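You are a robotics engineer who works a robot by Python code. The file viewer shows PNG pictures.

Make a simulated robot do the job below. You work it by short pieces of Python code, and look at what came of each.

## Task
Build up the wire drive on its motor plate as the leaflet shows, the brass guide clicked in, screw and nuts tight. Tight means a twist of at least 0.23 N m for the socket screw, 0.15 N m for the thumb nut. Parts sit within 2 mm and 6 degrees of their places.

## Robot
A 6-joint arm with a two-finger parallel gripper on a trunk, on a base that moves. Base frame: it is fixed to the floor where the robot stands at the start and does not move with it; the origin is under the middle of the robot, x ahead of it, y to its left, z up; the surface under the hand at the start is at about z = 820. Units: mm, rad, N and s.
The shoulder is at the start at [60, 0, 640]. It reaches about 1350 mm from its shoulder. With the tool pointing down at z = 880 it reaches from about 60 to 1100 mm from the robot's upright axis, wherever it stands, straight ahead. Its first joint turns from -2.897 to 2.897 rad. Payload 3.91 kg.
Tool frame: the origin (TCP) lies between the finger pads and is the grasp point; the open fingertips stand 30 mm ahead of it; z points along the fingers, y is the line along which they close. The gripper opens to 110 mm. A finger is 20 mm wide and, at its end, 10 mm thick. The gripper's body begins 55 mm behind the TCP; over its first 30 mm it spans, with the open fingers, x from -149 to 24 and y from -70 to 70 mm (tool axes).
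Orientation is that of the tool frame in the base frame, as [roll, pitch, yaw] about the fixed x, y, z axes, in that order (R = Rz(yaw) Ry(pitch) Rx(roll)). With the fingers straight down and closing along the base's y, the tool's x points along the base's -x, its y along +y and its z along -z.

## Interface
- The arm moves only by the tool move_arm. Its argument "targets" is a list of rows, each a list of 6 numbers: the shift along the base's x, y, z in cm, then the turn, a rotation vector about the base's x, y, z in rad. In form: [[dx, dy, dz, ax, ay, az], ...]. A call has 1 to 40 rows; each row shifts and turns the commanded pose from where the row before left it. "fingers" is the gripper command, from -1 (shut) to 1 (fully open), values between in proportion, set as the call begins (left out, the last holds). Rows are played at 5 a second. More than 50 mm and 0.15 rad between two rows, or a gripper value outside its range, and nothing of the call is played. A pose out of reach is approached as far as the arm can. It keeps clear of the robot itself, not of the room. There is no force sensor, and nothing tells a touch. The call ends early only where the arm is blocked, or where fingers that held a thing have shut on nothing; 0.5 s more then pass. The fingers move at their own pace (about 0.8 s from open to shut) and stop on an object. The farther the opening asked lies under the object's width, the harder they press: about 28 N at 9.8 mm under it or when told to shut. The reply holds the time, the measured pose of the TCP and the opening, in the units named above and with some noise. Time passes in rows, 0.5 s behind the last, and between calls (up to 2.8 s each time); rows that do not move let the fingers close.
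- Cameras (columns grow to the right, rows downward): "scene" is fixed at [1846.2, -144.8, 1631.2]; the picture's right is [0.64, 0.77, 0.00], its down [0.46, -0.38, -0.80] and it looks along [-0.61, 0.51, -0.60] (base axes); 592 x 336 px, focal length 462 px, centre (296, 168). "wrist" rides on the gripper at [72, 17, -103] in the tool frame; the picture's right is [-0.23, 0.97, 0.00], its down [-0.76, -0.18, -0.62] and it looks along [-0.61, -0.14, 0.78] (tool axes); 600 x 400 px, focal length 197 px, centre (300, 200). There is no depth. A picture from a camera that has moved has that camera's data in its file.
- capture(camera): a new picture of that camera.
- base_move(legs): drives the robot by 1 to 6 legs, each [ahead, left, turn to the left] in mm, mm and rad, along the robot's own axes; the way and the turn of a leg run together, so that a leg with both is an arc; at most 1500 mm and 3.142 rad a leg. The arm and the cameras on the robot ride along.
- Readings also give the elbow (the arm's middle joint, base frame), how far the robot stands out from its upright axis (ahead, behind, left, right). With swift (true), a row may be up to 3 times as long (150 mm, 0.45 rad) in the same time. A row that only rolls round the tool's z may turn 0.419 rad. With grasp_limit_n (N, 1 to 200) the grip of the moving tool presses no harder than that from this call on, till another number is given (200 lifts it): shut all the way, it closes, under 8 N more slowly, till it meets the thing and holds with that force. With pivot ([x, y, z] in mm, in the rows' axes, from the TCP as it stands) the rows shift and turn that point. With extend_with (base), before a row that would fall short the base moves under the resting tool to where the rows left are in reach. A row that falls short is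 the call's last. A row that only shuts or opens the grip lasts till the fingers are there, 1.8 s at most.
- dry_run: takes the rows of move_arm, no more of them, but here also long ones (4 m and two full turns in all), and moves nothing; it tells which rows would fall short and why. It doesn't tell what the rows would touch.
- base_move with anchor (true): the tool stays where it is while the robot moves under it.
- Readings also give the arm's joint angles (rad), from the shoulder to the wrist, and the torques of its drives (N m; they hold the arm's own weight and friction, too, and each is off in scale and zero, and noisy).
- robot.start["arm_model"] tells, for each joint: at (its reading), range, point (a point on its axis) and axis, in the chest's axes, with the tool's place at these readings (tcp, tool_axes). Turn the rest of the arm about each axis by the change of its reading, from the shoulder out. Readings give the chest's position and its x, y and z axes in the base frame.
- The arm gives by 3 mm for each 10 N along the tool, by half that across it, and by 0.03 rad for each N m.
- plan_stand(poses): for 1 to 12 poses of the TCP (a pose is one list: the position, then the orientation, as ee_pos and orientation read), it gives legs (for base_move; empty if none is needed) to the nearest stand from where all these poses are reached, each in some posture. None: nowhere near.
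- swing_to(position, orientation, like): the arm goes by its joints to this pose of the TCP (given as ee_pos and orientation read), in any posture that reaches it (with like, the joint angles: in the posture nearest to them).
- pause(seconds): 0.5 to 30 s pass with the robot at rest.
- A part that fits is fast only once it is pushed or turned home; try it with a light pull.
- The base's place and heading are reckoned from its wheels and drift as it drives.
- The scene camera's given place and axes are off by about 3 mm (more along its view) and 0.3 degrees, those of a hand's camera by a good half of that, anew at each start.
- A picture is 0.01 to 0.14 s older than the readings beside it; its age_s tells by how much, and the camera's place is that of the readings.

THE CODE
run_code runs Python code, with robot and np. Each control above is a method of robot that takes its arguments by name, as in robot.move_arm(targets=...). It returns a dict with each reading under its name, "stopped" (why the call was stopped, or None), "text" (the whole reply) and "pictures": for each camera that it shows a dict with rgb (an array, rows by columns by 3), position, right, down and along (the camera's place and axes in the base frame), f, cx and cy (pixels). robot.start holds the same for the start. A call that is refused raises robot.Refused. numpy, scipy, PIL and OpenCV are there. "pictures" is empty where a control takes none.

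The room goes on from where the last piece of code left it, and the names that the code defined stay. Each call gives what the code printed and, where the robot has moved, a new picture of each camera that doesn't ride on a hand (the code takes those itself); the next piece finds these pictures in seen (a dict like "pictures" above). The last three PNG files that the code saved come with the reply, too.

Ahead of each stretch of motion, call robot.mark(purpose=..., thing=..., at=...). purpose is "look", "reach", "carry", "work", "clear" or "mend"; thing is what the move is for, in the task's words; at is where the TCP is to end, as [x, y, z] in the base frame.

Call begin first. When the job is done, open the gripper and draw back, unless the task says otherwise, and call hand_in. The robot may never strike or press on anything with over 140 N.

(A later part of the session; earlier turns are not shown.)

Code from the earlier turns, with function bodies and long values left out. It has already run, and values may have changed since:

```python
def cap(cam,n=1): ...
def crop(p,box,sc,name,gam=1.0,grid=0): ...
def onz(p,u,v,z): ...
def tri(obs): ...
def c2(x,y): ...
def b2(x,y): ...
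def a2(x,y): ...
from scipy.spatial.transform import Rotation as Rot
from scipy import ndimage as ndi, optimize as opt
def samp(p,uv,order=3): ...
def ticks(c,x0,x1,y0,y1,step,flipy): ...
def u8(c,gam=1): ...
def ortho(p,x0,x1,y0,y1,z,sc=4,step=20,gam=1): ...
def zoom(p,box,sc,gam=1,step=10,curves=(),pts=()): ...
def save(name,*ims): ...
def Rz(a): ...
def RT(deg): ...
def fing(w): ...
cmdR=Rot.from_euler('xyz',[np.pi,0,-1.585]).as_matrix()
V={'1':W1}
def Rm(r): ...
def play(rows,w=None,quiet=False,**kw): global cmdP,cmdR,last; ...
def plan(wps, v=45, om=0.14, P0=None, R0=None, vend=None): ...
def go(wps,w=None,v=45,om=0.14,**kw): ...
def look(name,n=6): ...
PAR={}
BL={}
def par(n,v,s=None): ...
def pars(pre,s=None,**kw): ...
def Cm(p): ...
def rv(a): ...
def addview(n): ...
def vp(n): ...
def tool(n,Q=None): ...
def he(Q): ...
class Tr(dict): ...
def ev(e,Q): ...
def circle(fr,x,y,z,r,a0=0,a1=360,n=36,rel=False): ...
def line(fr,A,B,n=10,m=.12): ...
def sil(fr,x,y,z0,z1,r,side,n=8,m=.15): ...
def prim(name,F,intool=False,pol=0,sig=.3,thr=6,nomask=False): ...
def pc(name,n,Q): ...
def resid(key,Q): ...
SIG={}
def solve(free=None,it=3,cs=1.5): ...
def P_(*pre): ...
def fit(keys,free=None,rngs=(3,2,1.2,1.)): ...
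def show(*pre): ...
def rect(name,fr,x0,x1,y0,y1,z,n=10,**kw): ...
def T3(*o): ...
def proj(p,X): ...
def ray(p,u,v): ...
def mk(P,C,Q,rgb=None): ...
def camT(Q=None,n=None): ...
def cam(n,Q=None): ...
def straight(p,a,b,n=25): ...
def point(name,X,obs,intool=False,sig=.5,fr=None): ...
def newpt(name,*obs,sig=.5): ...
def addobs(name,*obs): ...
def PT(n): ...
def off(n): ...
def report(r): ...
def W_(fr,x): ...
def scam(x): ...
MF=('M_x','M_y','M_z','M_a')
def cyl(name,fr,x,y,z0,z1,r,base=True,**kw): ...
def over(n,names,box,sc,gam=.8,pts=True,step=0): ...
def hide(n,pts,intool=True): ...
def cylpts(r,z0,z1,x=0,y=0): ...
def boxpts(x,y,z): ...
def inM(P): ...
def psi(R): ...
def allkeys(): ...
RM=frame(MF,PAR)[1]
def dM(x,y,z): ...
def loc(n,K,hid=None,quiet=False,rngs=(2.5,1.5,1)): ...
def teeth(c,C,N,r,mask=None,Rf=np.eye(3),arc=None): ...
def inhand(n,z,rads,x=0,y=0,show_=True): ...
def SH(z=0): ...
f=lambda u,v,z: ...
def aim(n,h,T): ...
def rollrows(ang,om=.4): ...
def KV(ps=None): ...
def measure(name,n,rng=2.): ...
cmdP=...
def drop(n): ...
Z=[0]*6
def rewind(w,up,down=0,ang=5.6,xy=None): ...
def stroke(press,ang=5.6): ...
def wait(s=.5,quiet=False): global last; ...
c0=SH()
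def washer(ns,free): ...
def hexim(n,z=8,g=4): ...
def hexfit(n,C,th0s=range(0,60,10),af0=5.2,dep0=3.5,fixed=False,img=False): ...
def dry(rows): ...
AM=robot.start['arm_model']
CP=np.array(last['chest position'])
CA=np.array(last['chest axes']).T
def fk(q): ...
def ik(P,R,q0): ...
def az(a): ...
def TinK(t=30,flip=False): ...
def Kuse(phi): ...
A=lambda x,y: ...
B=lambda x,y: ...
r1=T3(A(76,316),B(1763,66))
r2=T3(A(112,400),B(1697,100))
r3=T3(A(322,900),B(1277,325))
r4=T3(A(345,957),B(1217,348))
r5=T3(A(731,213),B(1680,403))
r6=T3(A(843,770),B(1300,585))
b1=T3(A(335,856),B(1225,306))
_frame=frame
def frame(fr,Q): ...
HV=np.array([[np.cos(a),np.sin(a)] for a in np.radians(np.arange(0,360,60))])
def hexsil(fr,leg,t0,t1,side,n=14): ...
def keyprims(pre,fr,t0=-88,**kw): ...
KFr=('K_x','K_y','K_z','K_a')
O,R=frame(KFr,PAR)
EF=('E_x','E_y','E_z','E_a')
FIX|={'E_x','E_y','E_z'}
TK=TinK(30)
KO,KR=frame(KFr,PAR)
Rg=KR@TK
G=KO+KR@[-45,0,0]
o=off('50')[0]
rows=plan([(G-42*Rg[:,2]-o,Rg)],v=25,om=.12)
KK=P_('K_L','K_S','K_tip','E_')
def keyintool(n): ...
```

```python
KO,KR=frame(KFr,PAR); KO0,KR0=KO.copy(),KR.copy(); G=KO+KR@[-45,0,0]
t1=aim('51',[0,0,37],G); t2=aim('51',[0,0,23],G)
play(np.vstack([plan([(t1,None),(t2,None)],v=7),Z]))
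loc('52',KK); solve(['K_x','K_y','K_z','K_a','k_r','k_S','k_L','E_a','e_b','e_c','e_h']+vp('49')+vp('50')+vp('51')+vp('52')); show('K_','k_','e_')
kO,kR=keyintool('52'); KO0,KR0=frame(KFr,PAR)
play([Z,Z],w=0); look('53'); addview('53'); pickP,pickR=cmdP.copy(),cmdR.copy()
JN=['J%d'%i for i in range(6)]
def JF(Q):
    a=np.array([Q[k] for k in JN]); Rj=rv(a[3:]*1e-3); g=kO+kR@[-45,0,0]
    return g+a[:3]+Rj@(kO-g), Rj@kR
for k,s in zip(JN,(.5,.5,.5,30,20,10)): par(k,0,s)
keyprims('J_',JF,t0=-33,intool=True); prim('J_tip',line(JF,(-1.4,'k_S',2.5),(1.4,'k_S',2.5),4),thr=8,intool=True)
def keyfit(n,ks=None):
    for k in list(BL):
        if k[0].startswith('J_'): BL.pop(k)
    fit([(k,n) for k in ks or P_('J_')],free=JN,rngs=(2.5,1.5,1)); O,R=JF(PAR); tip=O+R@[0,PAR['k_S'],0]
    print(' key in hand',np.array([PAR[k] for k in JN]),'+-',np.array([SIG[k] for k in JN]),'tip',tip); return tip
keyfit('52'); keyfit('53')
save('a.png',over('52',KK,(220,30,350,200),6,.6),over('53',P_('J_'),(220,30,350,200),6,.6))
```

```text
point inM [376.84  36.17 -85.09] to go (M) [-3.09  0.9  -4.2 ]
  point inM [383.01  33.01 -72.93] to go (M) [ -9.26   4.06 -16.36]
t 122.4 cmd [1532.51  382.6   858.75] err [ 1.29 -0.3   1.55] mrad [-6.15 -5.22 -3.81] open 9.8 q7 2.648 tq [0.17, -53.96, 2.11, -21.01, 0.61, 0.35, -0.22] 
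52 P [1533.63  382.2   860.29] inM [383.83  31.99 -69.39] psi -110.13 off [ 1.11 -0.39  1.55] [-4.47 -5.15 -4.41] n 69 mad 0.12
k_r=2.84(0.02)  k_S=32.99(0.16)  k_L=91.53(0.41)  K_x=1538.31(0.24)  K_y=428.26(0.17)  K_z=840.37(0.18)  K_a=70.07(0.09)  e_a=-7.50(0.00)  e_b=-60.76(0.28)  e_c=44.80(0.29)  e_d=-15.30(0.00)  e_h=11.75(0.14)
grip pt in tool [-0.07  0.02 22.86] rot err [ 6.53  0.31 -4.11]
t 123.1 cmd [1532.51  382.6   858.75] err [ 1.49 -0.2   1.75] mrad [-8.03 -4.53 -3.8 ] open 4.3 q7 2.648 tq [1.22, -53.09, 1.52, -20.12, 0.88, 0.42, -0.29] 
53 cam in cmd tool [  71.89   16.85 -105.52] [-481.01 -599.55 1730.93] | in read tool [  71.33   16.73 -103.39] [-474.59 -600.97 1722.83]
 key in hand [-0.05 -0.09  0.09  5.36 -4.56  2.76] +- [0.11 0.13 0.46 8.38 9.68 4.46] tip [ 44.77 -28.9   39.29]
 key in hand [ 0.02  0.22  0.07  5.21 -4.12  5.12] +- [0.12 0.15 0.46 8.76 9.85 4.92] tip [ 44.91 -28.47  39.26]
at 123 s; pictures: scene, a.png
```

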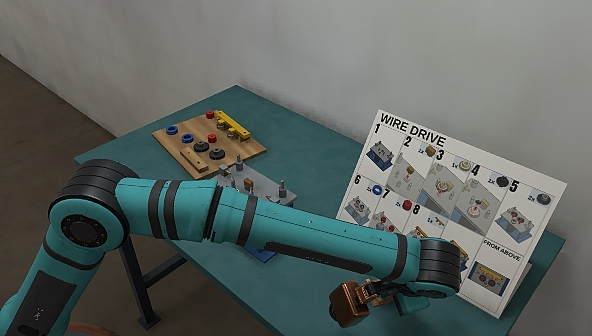

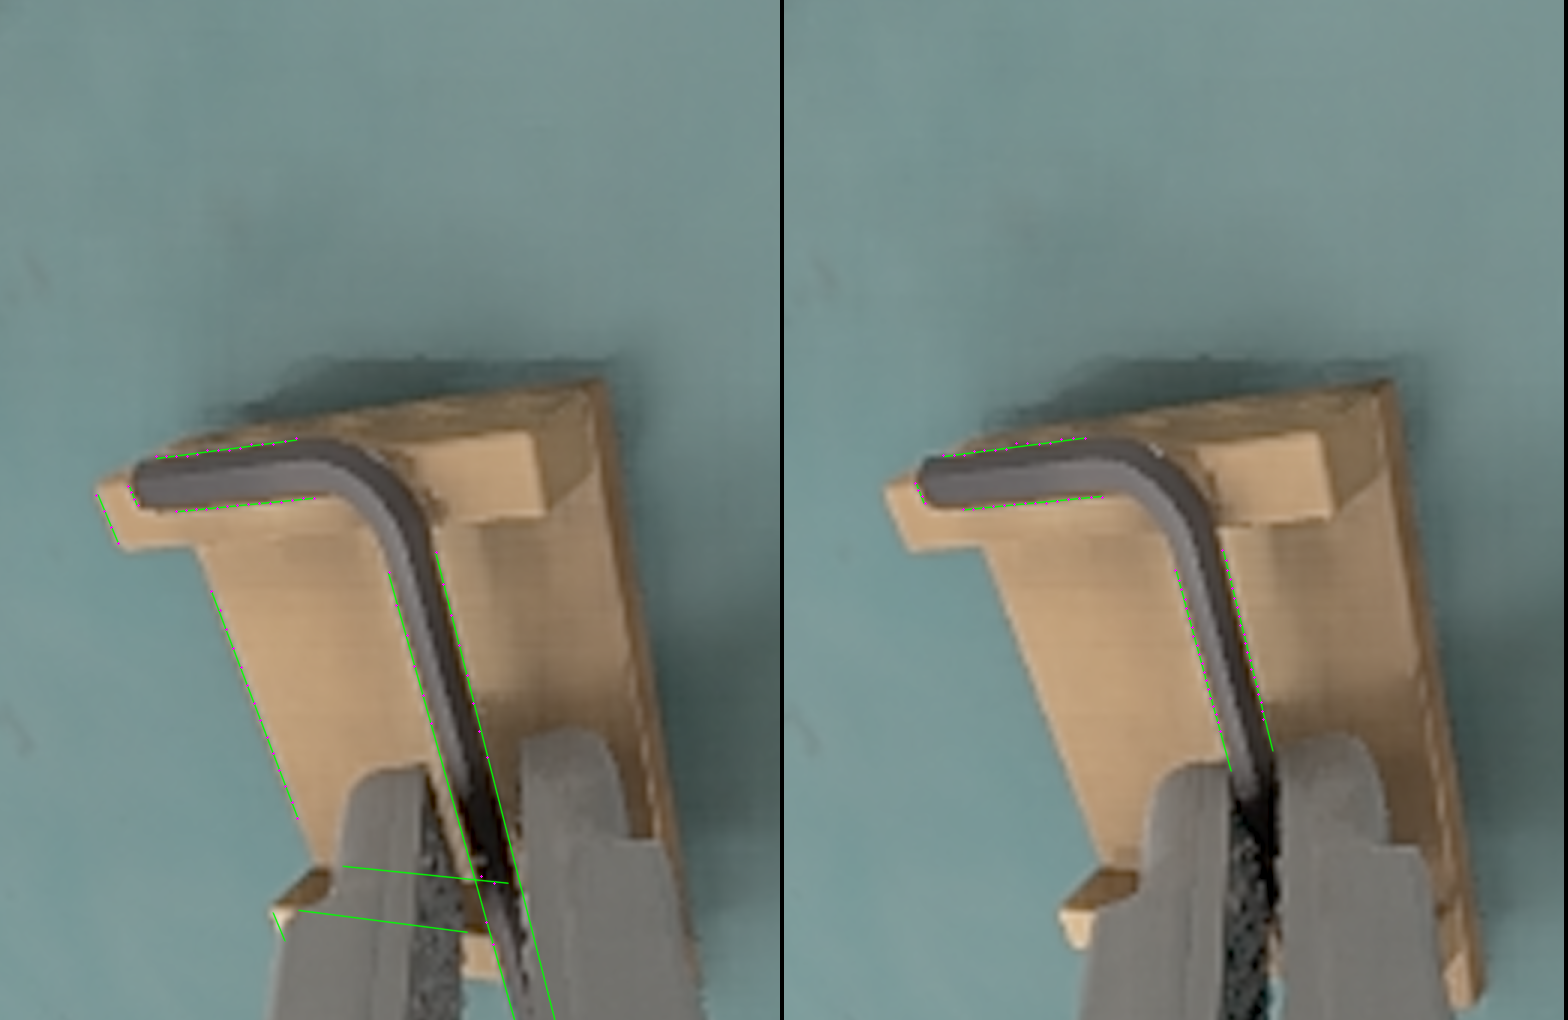

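```python
GP=np.array(boxpts((-170,-85),(-55,55),(-175,-55))+boxpts((55,105),(-15,50),(-145,-85))+boxpts((-24,24),(-72,72),(-100,-55))+boxpts((-60,60),(-60,60),(-260,-160))+[[45,-29,39],[-47,0,23],[45,0,23],[0,12,30],[0,-12,30]],float)
LN=np.r_[np.array([.141,-.99])*np.cos(.49),np.sin(.49)]
def check(rows,P=None,R=None):
    P=cmdP.copy() if P is None else P; R=cmdR.copy() if R is None else R; q=np.array(last['joint angles']); out=[]
    for r_ in rows:
        P=P+r_[:3]; R=rv(r_[3:])@R; X=P+GP@R.T; q=ik(P,R,q); Xm=np.array([inM(x) for x in X])
        ov=(abs(Xm[:,0])<115)&(Xm[:,1]>-87)&(Xm[:,1]<77)
        out.append(np.r_[((X-[1283,467,820])@LN).min(),X[:,2].min()-820,Xm[ov,2].min() if ov.any() else 999,q[[0,4,5,6]],np.linalg.norm(r_[:3]),np.linalg.norm(r_[3:])])
    print(np.array(out))
def jwps(P0,R0,q0,P1,R1,q1,bump,n=12):
    w=[]; e0=P0-fk(q0)[0]; e1=P1-fk(q1)[0]
    for s in np.linspace(0,1,n+1)[1:-1]:
        p,r_=fk(q0+(q1-q0)*s); w.append((p+e0*(1-s)+e1*s+np.array(bump)*np.sin(np.pi*s),r_))
    return w+[(P1,R1)]
HT=c0+[0,0,7.4]
tip=keyfit('53'); Ru=Kuse(106)@TK; Pu=HT+[0,0,16]-Ru@tip-[.8,-.4,1.5]
P1=cmdP+[0,-8,60]; q0=ik(P1,cmdR,np.array(last['joint angles'])); q1=ik(Pu+[0,0,25],Ru,np.array([.56,-.28,0,2.15,1.13,.81,.07])); print(q0,q1)
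carry=[(cmdP+[0,0,20],None),(P1,None)]+jwps(P1,cmdR,q0,Pu+[0,0,25],Ru,q1,[0,-30,45])+[(Pu,Ru)]
rows=plan(carry,v=35,om=.13); print(len(rows)); check(rows); dry(rows)
```

```text
key in hand [ 0.02  0.22  0.07  5.2  -4.09  5.12] +- [0.12 0.15 0.46 8.76 9.85 4.92] tip [ 44.91 -28.47  39.26]
[0.76 0.46 0.   1.29 0.47 1.62 2.68] [ 0.55 -0.29  0.    2.09  1.06  0.84  0.17]
25
[[ 64.73  15.97 999.     0.75   0.47   1.54   2.65   9.21   0.  ]
 [ 78.52  40.26 999.     0.75   0.47   1.58   2.67  24.43   0.  ]
 [ 97.83  69.99 999.     0.76   0.48   1.61   2.66  30.52   0.02]
 [109.25  86.34 999.     0.75   0.5    1.59   2.55  23.48   0.13]
 [121.27 102.66 999.     0.75   0.53   1.56   2.44  23.41   0.13]
 [133.85 116.36 999.     0.74   0.55   1.53   2.33  23.29   0.13]
 [146.67 124.19 999.     0.73   0.58   1.51   2.22  22.98   0.13]
 [159.6  127.83 999.     0.73   0.61   1.48   2.1   22.69   0.13]
 [172.22 132.5  999.     0.72   0.63   1.45   1.99  22.03   0.13]
 [184.7  138.71 999.     0.72   0.66   1.42   1.88  21.75   0.13]
 [196.15 145.84 999.     0.71   0.68   1.39   1.76  20.66   0.13]
 [207.2  154.66 999.     0.7    0.71   1.36   1.64  20.34   0.13]
 [215.62 154.94 999.     0.69   0.74   1.32   1.53  19.27   0.13]
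 [221.65 154.67 999.     0.68   0.76   1.28   1.41  18.69   0.13]
 [227.17 155.45 127.32   0.67   0.79   1.25   1.29  18.04   0.13]
 [231.93 157.03 126.73   0.66   0.82   1.2    1.16  17.24   0.13]
 [236.42 160.18 124.76   0.65   0.85   1.16   1.04  16.96   0.13]
 [239.97 163.94 112.28   0.64   0.88   1.11   0.91  16.4    0.13]
 [243.17 169.07 110.19   0.62   0.91   1.06   0.78  16.25   0.13]
 [245.92 175.31 104.74   0.61   0.94   1.01   0.64  16.21   0.13]
 [248.12 182.17  94.14   0.59   0.97   0.96   0.5   16.36   0.13]
 [250.18 190.05  82.69   0.58   1.01   0.91   0.36  16.53   0.13]
 [250.46 179.51  69.82   0.56   1.05   0.85   0.21  16.93   0.13]
 [242.77 160.45  50.76   0.55   1.09   0.82   0.14  18.28   0.03]
 [238.44 151.24  41.56   0.55   1.1    0.81   0.12   9.21   0.  ]]
every row is in reach
at 123 s; pictures: scene
```

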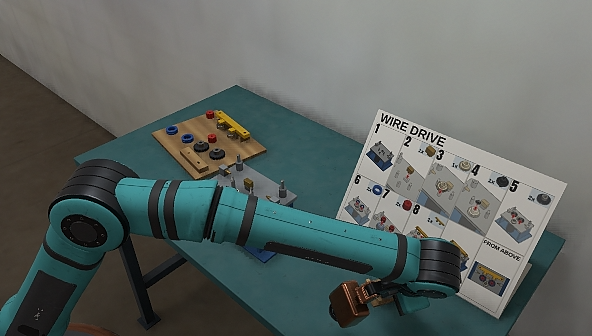

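```python
robot.mark(purpose='carry',thing='hex key',at=(Pu-[0,0,18]).tolist())
carry_rows=rows.copy()
play(np.vstack([rows,Z]))
def keyhide():
    O,R=JF(PAR); return [O+np.array(boxpts((-93,4),(-4,4),(-4,4)))@R.T,O+np.array(boxpts((-4,4),(-4,35),(-4,4)))@R.T]
KU=P_('Md','Mp','Mq','MeN','MeW','MeE','Mf','Mw','MbS','T_E')
loc('54',KU,keyhide()); tip=keyfit('54'); aim('54',tip,HT)
save('a.png',over('54',KU+P_('J_'),(0,0,500,260),3.6,.7))
```

```text
t 129.2 cmd [1210.23  252.11 1015.86] err [0.97 1.49 1.94] mrad [-7.04  4.22  0.36] open 4.3 q7 0.124 tq [1.91, -10.81, 1.19, -21.9, 1.18, -0.14, -0.51] 
54 P [1211.11  251.7  1017.17] inM [ 47.48 -56.98  87.48] psi 15.85 off [ 0.88 -0.42  1.31] [-8.61  3.54 -2.65] n 152 mad 0.11
 key in hand [ 0.13  0.37  0.23 -0.46  9.94  4.48] +- [ 0.11  0.15  0.46  8.73 10.51  5.01] tip [ 45.23 -28.26  38.95]
  point inM [ -0.39 -44.75  43.65] to go (M) [  0.39   0.47 -16.27]
at 129 s; pictures: scene, a.png
```

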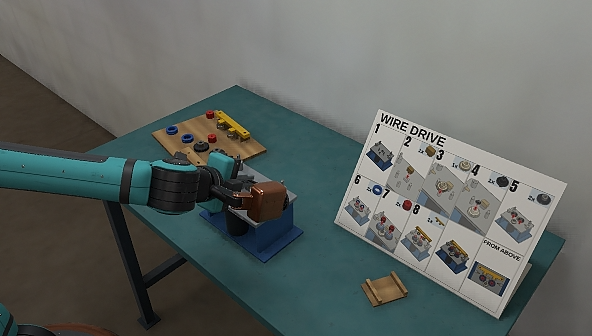

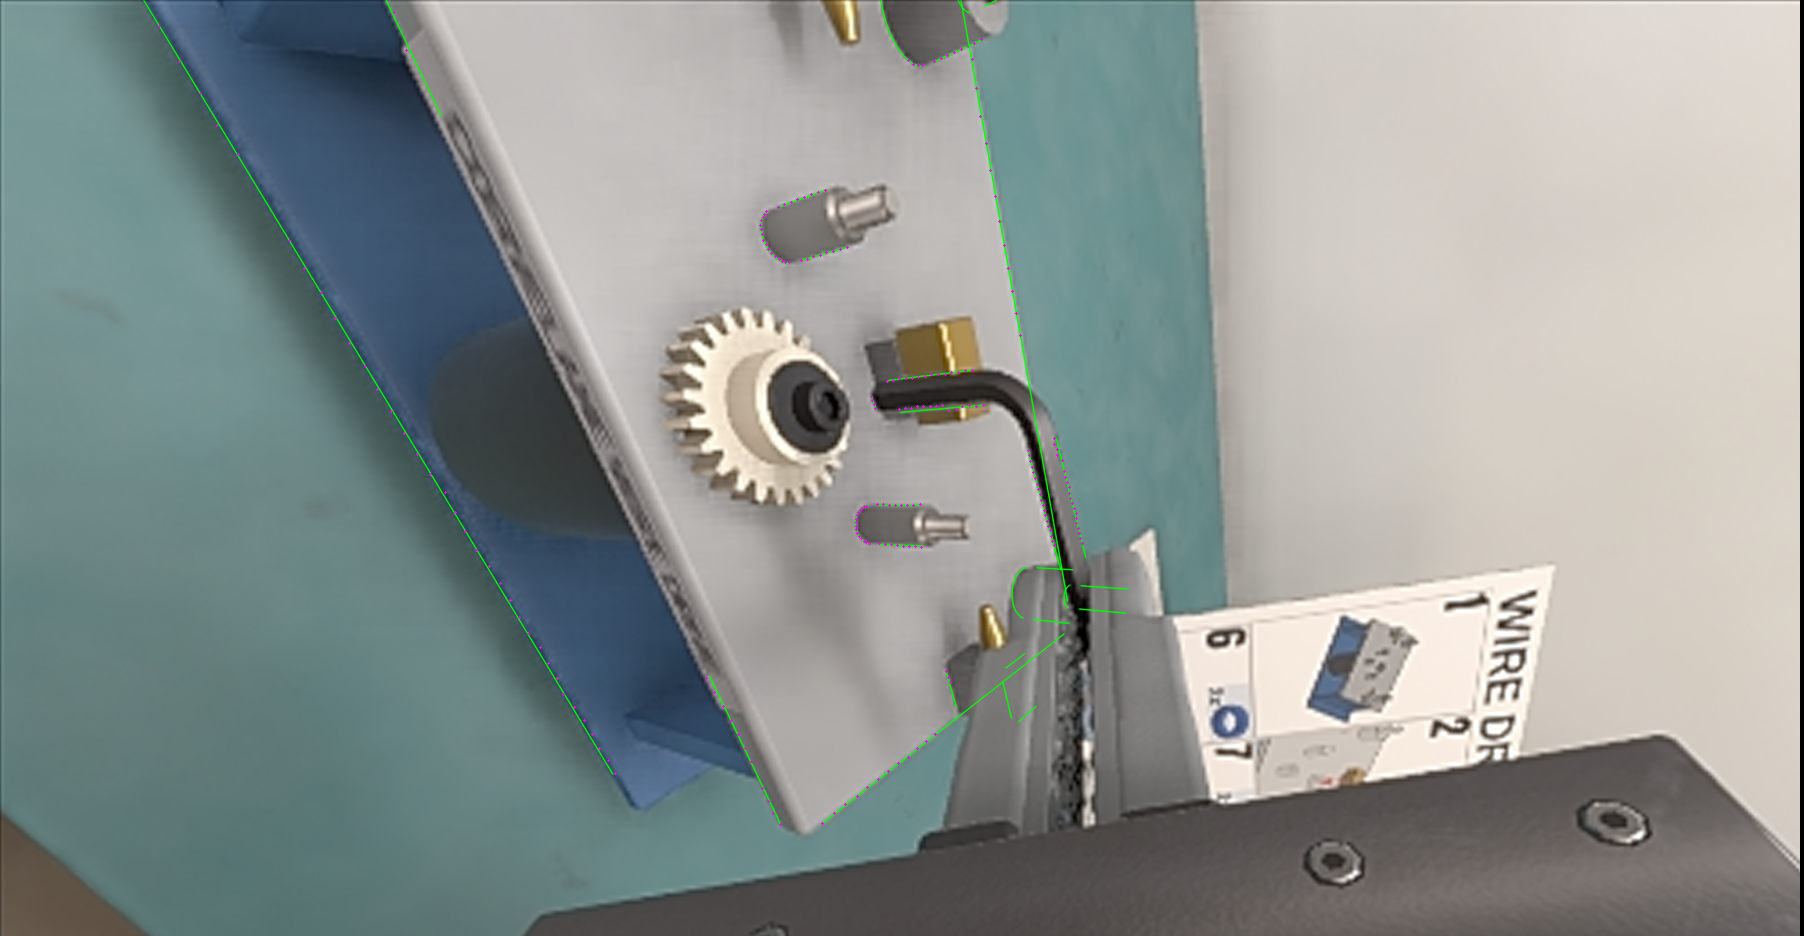

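```python
V['54']['rgb']=cap('wrist',24)['rgb']; V['54'].pop('lin',None)
def ring(C,r,a0=0,n=48): return np.array([np.array(C)+r*az(a0+a) for a in np.linspace(0,360,n+1)])
c=cam('54'); hexfit('54',HT)
s1=W_(MF,(-PAR['m_dx'],PAR['m_dy'],0))
save('a.png',zoom(c,(195,85,260,140),14,.45,5,curves=[ring(c0+[0,0,0],11),ring(c0+[0,0,1.6],9),ring(HT,5),ring(HT,3.1,16,6),ring(c0+[0,0,-10],11)]),zoom(c,(195,85,260,140),14,.45,0))
save('b.png',hexim('54',7.4,3),zoom(c,(205,40,260,80),14,.8,5,curves=[ring(s1+[0,0,22],5),ring(s1+[0,0,32],3)]))
```

```text
54 best [23.8   0.13  0.36  4.88  2.75  0.48] [(76.9, 23.8), (77.1, 25.1), (82.0, 26.3), (82.0, 26.2), (82.0, 26.5), (103.1, 37.8)]
at 129 s; pictures: a.png, b.png
```

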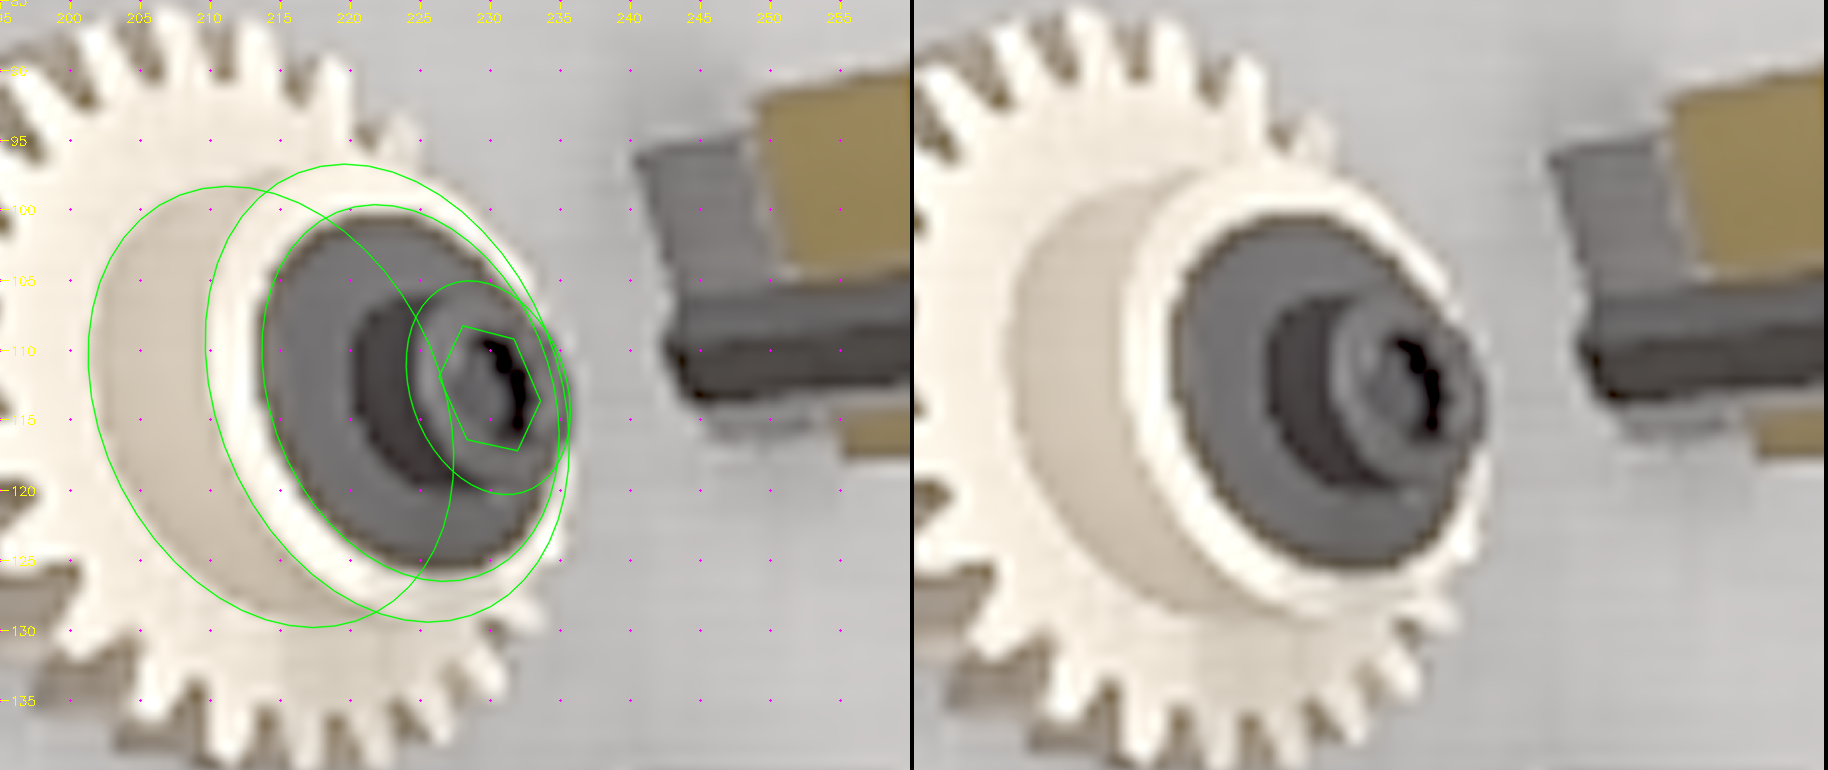

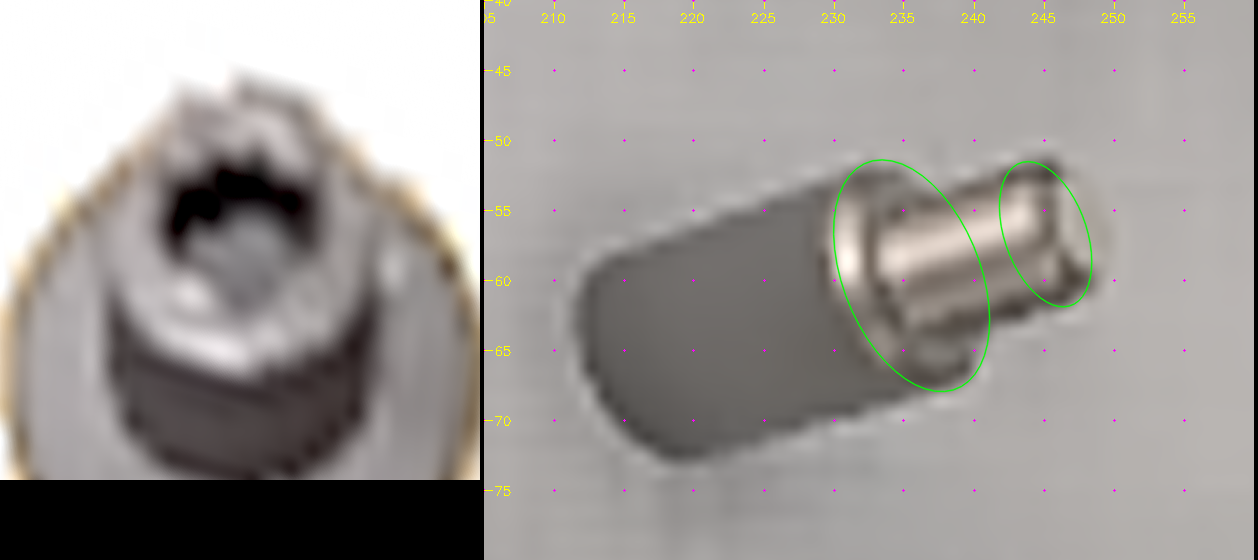

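```python
HT=c0+[0,0,7.6]
def keyaim(n,T,phi):
    P,R=tool(n); Rd=Kuse(phi)@TK; Pd=T-Rd@tip
    return V[n]['cmdP']+Pd-P, Rd@R.T@V[n]['cmdR']
def keystate(n):
    P,R=tool(n); O,Rk=JF(PAR); t=P+R@(O+Rk@[0,PAR['k_S'],0]); Rw=R@Rk; Rn=R@TK.T
    print(' tip-head (M)',RM.T@(t-HT),'nominal tip',RM.T@(P+R@tip-HT),'key az %.1f hand az %.1f'%(np.degrees(np.arctan2(Rw[1,0],Rw[0,0]))%360,np.degrees(np.arctan2(Rn[1,0],Rn[0,0]))%360),'leg dir',Rw[:,1])
tip=np.array([45.15,-28.3,39.1])
play(np.vstack([plan([keyaim('54',HT+[0,0,1.8],112)],v=6,om=.05),Z]))
loc('55',KU,keyhide()); keyfit('55'); keystate('55'); hexfit('55',HT)
save('a.png',zoom(cam('55'),(215,85,275,135),14,.45,5,curves=[ring(HT,5),ring(HT,3.1,22,6)]),zoom(cam('55'),(215,85,275,135),14,.45,0))
```

```text
t 130.4 cmd [1210.78  257.38 1001.82] err [ 0.12 -0.98 -0.22] mrad [-0.21  0.76  3.99] open 4.3 q7 -0.016 tq [0.25, -12.7, 2.3, -21.96, 1.13, -0.3, -0.51] 
55 P [1212.24  256.3  1002.41] inM [ 49.18 -52.56  72.72] psi 22.17 off [ 1.46 -1.09  0.59] [1.3  0.45 0.41] n 136 mad 0.12
 key in hand [ 0.36  0.42  0.08 25.67  2.1   3.22] +- [ 0.12  0.15  0.46  9.2  11.54  5.02] tip [ 45.31 -28.69  38.39]
 tip-head (M) [ 0.68 -1.27  1.  ] nominal tip [ 0.62 -0.45  0.99] key az 202.3 hand az 202.2 leg dir [ 0.01 -0.02 -1.  ]
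55 best [41.96  0.1   0.16  5.79  5.23  0.01] [(178.6, 42.0), (194.7, 42.1), (216.6, 30.3), (218.2, 59.4), (223.8, 19.3), (224.9, 9.7)]
at 130 s; pictures: scene, a.png
```

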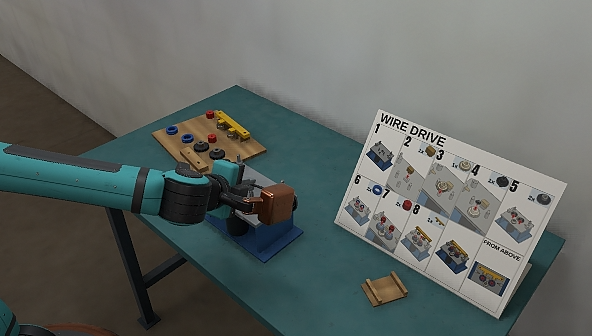

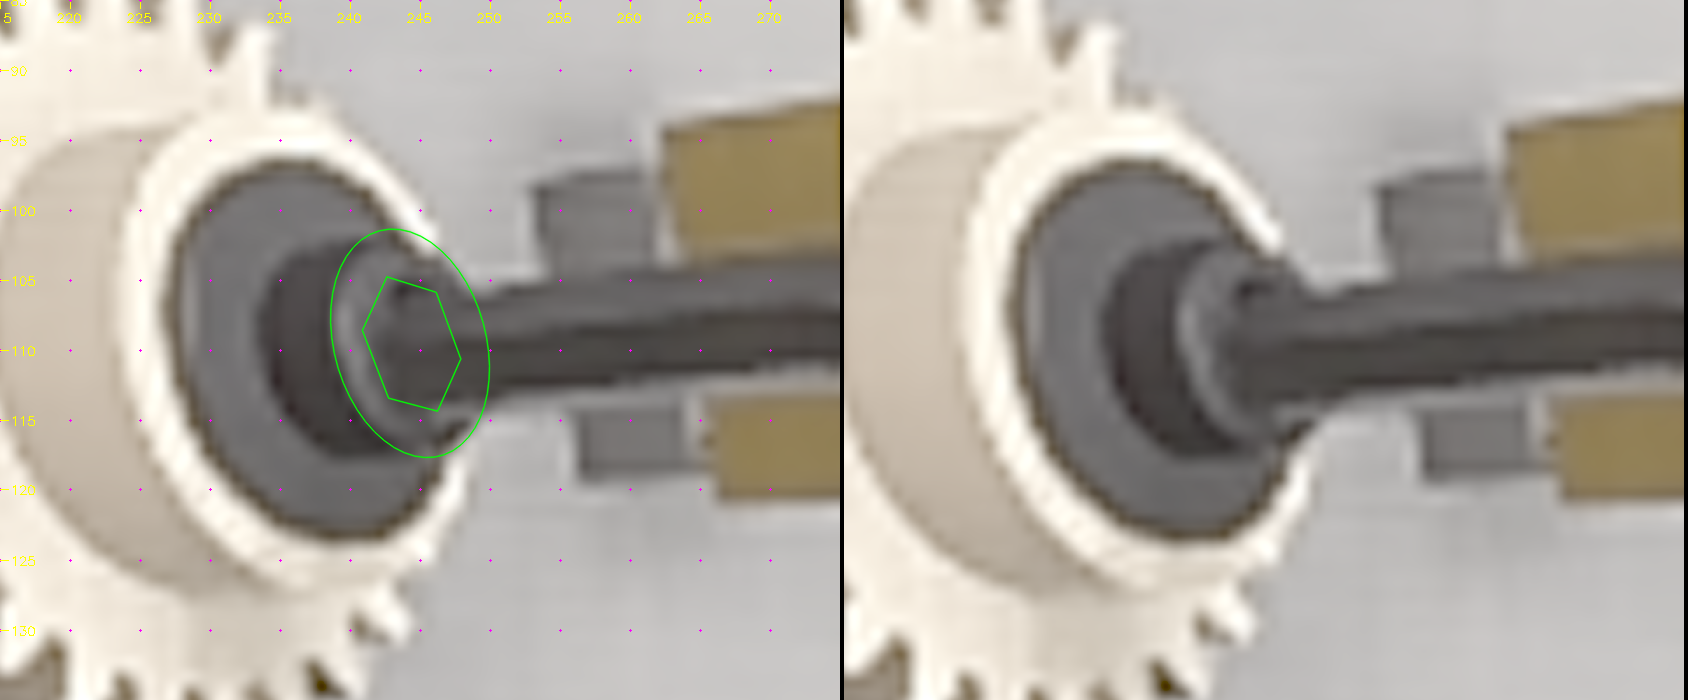

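```python
JK=P_('J_L','J_S')
play([np.r_[dM(-.62,.5,0),0,0,0],[0,0,-.6,0,0,0],[0,0,-1,0,0,0],[0,0,-1.2,0,0,0],Z])
loc('56',KU,keyhide()); keyfit('56',JK); keystate('56')
save('a.png',over('56',JK,(215,80,320,170),8,.45),zoom(cam('56'),(220,85,280,135),14,.45,0))
```

```text
t 131.5 cmd [1210.1   257.8   999.02] err [ 1.4  -1.1   0.98] mrad [ 1.27  2.44 -0.  ] open 4.3 q7 -0.019 tq [1.41, -10.67, 1.62, -19.13, 0.68, 0.01, -0.5] 
56 P [1211.57  256.78 1000.73] inM [ 48.58 -51.99  71.04] psi 22.24 off [ 1.47 -1.02  1.71] [1.7  1.57 1.54] n 141 mad 0.11
 key in hand [  0.13   0.26   0.31 -14.42 -20.6    6.58] +- [ 0.16  0.15  0.47 21.89 14.16  5.05] tip [ 44.78 -28.04  40.79]
 tip-head (M) [-0.09  1.73 -1.24] nominal tip [-0.04  0.08 -0.64] key az 201.2 hand az 202.2 leg dir [ 0.01  0.02 -1.  ]
at 132 s; pictures: scene, a.png
```

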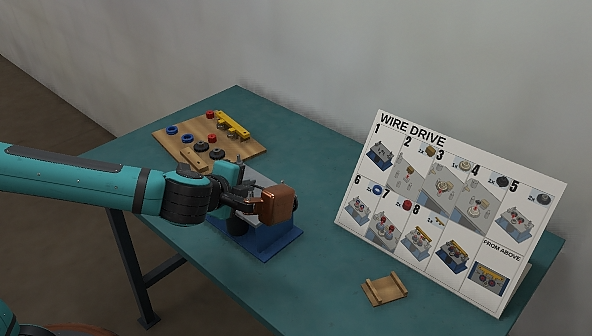

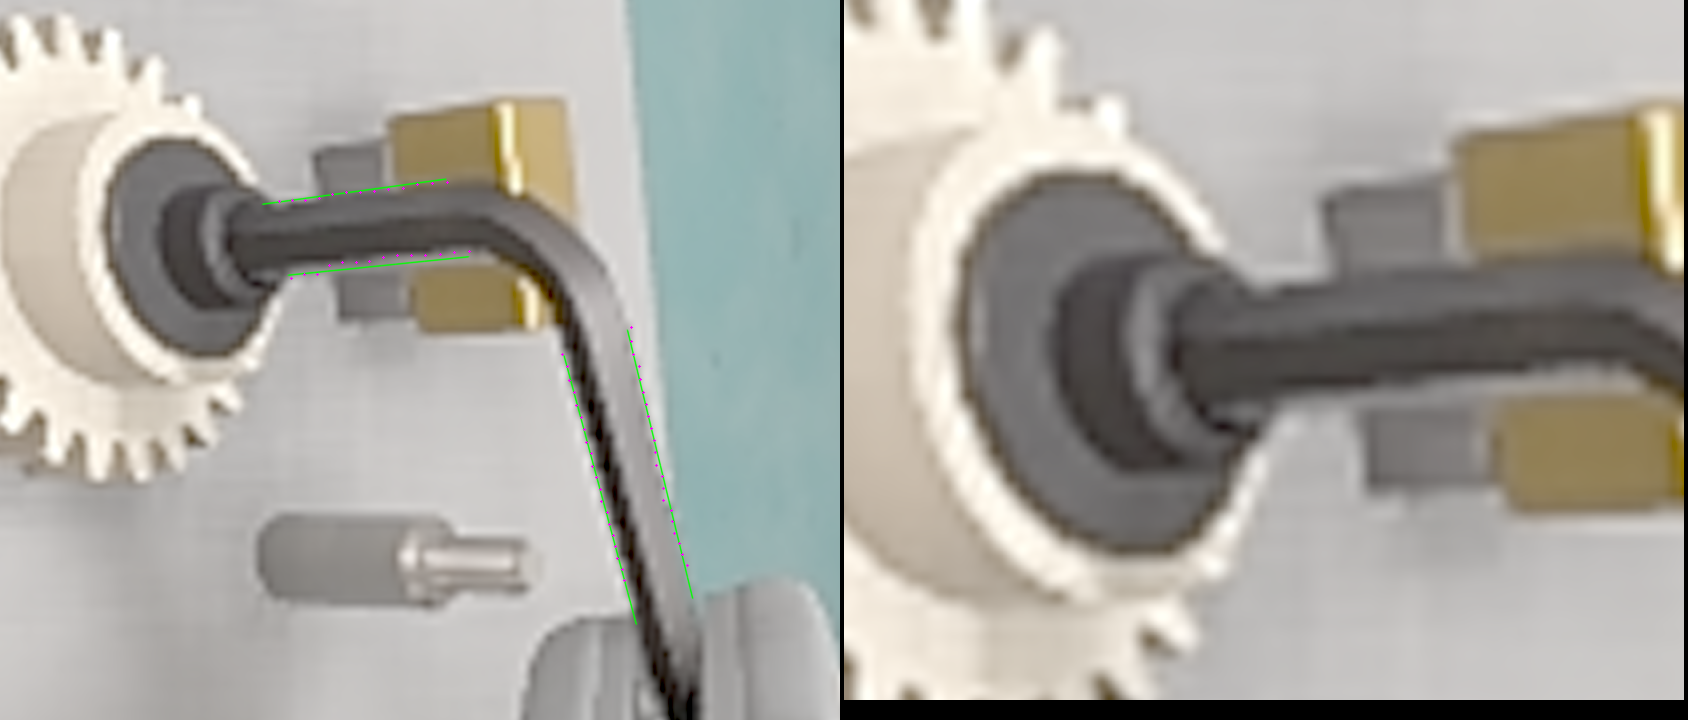

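```python
robot.mark(purpose='work',thing='socket screw',at=cmdP.tolist())
def krows(steps):
    # steps: (dx,dy,dz in plate axes, yaw in degrees) about the key's tip
    P,R=cmdP.copy(),cmdR.copy(); out=[]
    for x,y,z,a in steps:
        T=P+R@tip+dM(x,y,z); R=Rz(np.radians(a))@R; Pn=T-R@tip; out.append(np.r_[Pn-P,0,0,np.radians(a)]); P=Pn
    return np.array(out)
play(np.vstack([krows([(0,.3,-.2,1.5),(-.1,.3,-.2,2),(0,0,-.2,2)]),Z]))
loc('57',KU,keyhide()); keyfit('57',JK); keystate('57')
save('a.png',over('57',JK,(215,80,320,170),8,.45),zoom(cam('57'),(220,85,280,135),14,.45,0))
```

```text
t 132.5 cmd [1209.86  263.1   998.42] err [ 2.44 -0.4   1.98] mrad [-2.77 14.11 -0.01] open 4.3 q7 -0.068 tq [0.6, -13.96, 1.61, -19.96, 0.62, -0.36, -0.56] 
57 P [1212.07  262.09  999.77] inM [ 49.73 -46.8   70.08] psi 27.44 off [ 2.21 -1.01  1.35] [-4.23 13.02 -3.6 ] n 156 mad 0.10
 key in hand [  0.79   0.4    0.02   1.59 -17.67   7.62] +- [ 0.16  0.15  0.47 21.85 14.62  5.11] tip [ 45.53 -28.13  39.92]
 tip-head (M) [-0.55  1.27 -1.27] nominal tip [ 0.09  0.65 -1.02] key az 206.5 hand az 207.4 leg dir [-0.  0. -1.]
at 132 s; pictures: scene, a.png
```

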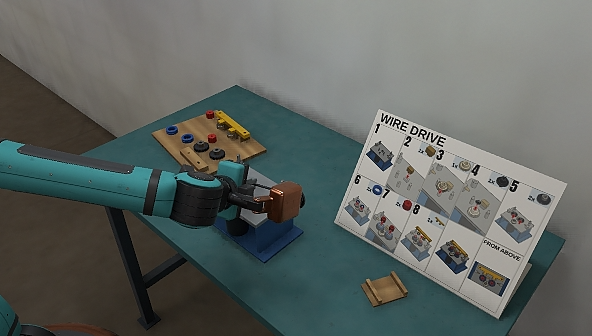

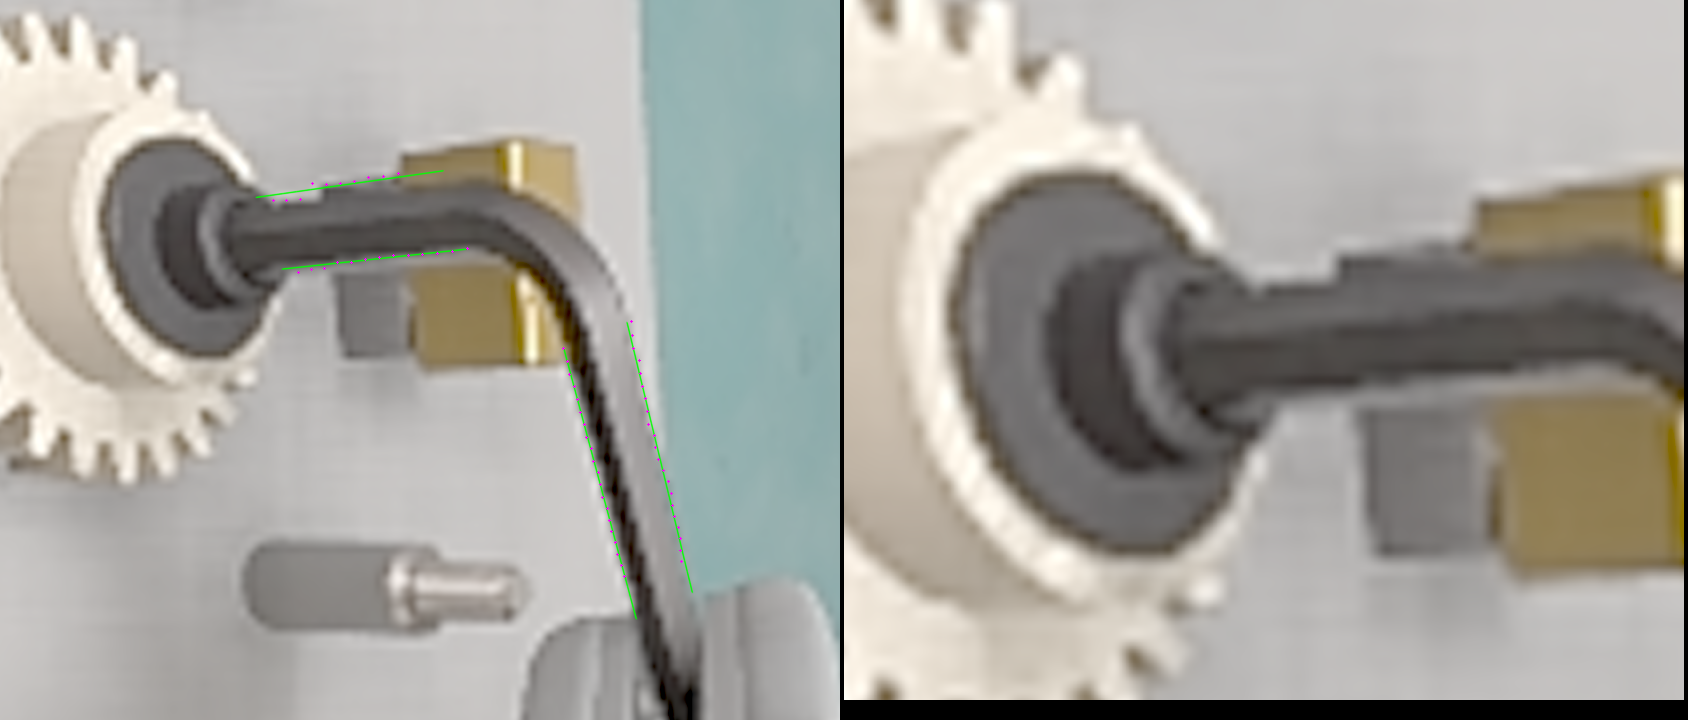

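```python
pars('s_',wr=(9,.3),w0=(20.1,.5),w1=(21.6,.5),hr=(5,.3),h1=(27.6,.5),pr=(11,.3),pz=(10,.5))
prim('Xw0',circle(MF,0,'m_sy','s_w0','s_wr',-85,85,30,True),thr=15,nomask=True)
prim('Xw1',circle(MF,0,'m_sy','s_w1','s_wr',95,135,8,True),thr=15,nomask=True); prim('Xw2',circle(MF,0,'m_sy','s_w1','s_wr',-135,-95,8,True),thr=15,nomask=True)
prim('Xh0',circle(MF,0,'m_sy','s_w1','s_hr',-75,75,16,True),thr=2,nomask=True); prim('Xh1',circle(MF,0,'m_sy','s_h1','s_hr',-60,60,14,True),thr=2,nomask=True)
prim('Xp0',circle(MF,0,'m_sy','s_pz','s_pr',-70,70,20,True),thr=6,nomask=True)
KX=P_('X'); ns=['54','55','56','57']
for n in ns: BL.pop(('MbS',n),0)
KU=[k for k in KU if k!='MbS']+KX
fit([(k,n) for k in KU for n in ns],free=[k for k in PAR if k.startswith('s_')]+sum([vp(n) for n in ns],[]),rngs=(1.5,1)); show('s_')
tip54=keyfit('54')
def tipray(n,t=None):
    P,R=tool(n); c=cam(n); X=P+R@(tip54 if t is None else t); u=proj(c,X); H=W_(MF,(0,PAR['m_sy'],PAR['s_h1']))
    print(n,'tip',RM.T@(X-H),'on head plane',RM.T@(onz(c,*u,H[2])-H),'off',*off(n))
for n in ns: tipray(n)
O,Rk=JF(PAR); kh=np.array([O+Rk@[PAR['k_r']*v[0],PAR['k_S'],PAR['k_r']*v[1]] for v in list(HV)+[HV[0]]])
def kim(n,a=22,ov=True):
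    P,R=tool(n); c=dict(cam(n)); c['rgb']=np.clip(c['rgb']*3.5,0,255); H=W_(MF,(0,PAR['m_sy'],PAR['s_h1']))
    return zoom(c,(222,98,256,122) if n=='54' else (232,98,256,122),22,.6,0,curves=[P+kh@R.T,ring(H,5),ring(H,3.05,a,6)] if ov else [])
save('a.png',*[np.vstack([kim(n),kim(n,ov=False)]) for n in ('54','56','57')])
```

```text
s_wr=8.77(0.05)  s_w0=20.21(0.11)  s_w1=21.94(0.12)  s_hr=4.64(0.08)  s_h1=27.68(0.13)  s_pr=10.94(0.09)  s_pz=10.05(0.17)
 key in hand [ 0.13  0.37  0.23 -0.84 10.5   4.5 ] +- [ 0.11  0.15  0.46  8.72 10.52  5.01] tip [ 45.24 -28.26  38.93]
54 tip [-0.37 -0.45 15.79] on head plane [ 1.1  14.28  0.  ] off [ 0.88 -0.4   1.14] [-6.78  2.85 -1.22]
55 tip [ 0.53 -0.63  1.04] on head plane [0.53 0.39 0.  ] off [ 1.42 -1.13  0.64] [1.17 0.12 0.13]
56 tip [-0.1   0.   -0.64] on head plane [-0.1  -0.62  0.  ] off [ 1.45 -0.95  1.69] [1.76 1.48 1.64]
57 tip [ 0.01  0.62 -1.11] on head plane [ 0.12 -0.45  0.  ] off [ 2.14 -0.93  1.27] [-3.44 12.61 -3.38]
at 132 s; pictures: a.png
```

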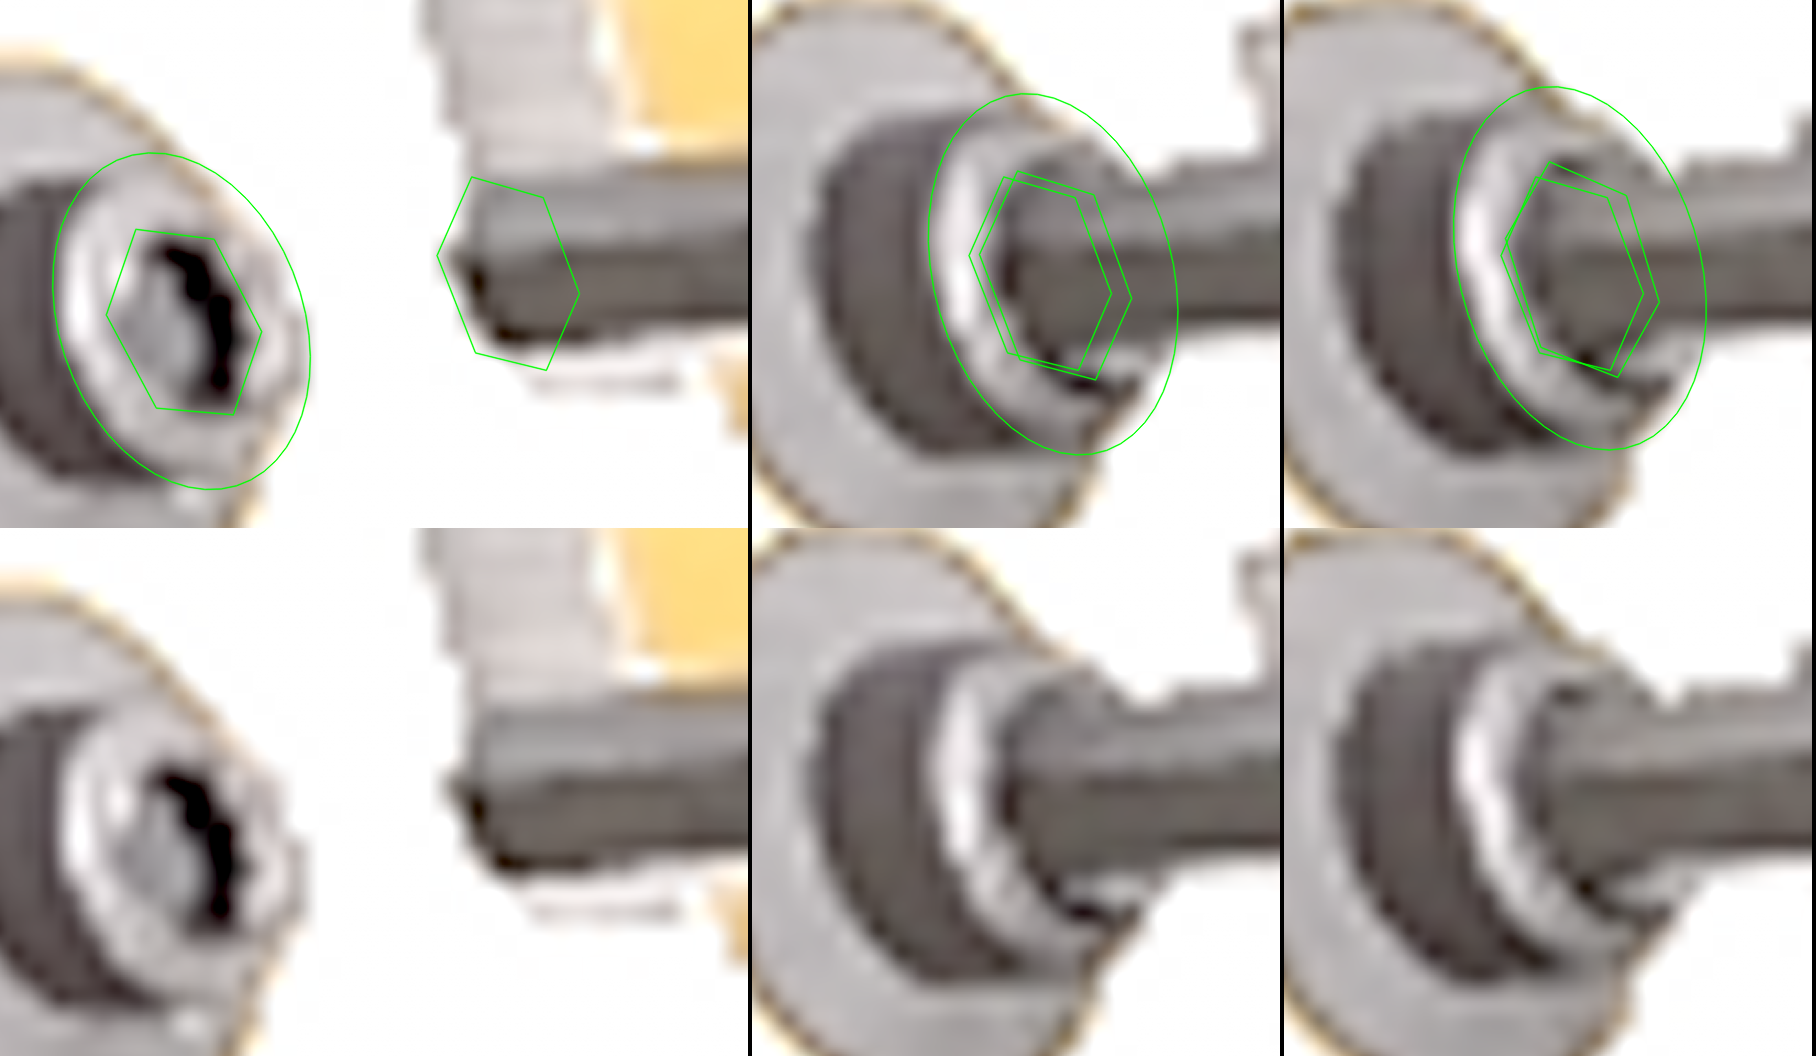

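```python
tip=tip54.copy()
play(np.vstack([krows([(0,-.3,0,1),(0,-.3,0,1),(0,-.3,0,.5)]),Z]))
loc('58',KU,keyhide()); tipray('58')
save('a.png',np.vstack([kim('58',29),kim('58',ov=False)]),over('58',JK,(215,80,320,170),8,.45))
```

```text
t 133.4 cmd [1209.79  264.35  998.42] err [ 1.81 -0.35  1.88] mrad [ 0.67  7.06 -8.63] open 4.3 q7 -0.094 tq [0.31, -13.95, 2.31, -18.71, 0.24, 0.62, -0.73] 
58 P [1211.8   263.43 1000.17] inM [ 49.64 -45.43  70.48] psi 29.88 off [ 2.02 -0.92  1.75] [ 1.51  8.73 -4.68] n 231 mad 0.09
58 tip [ 0.08  0.   -0.83] on head plane [ 0.2 -0.8  0. ] off [ 2.02 -0.92  1.75] [ 1.51  8.73 -4.68]
at 133 s; pictures: scene, a.png
```

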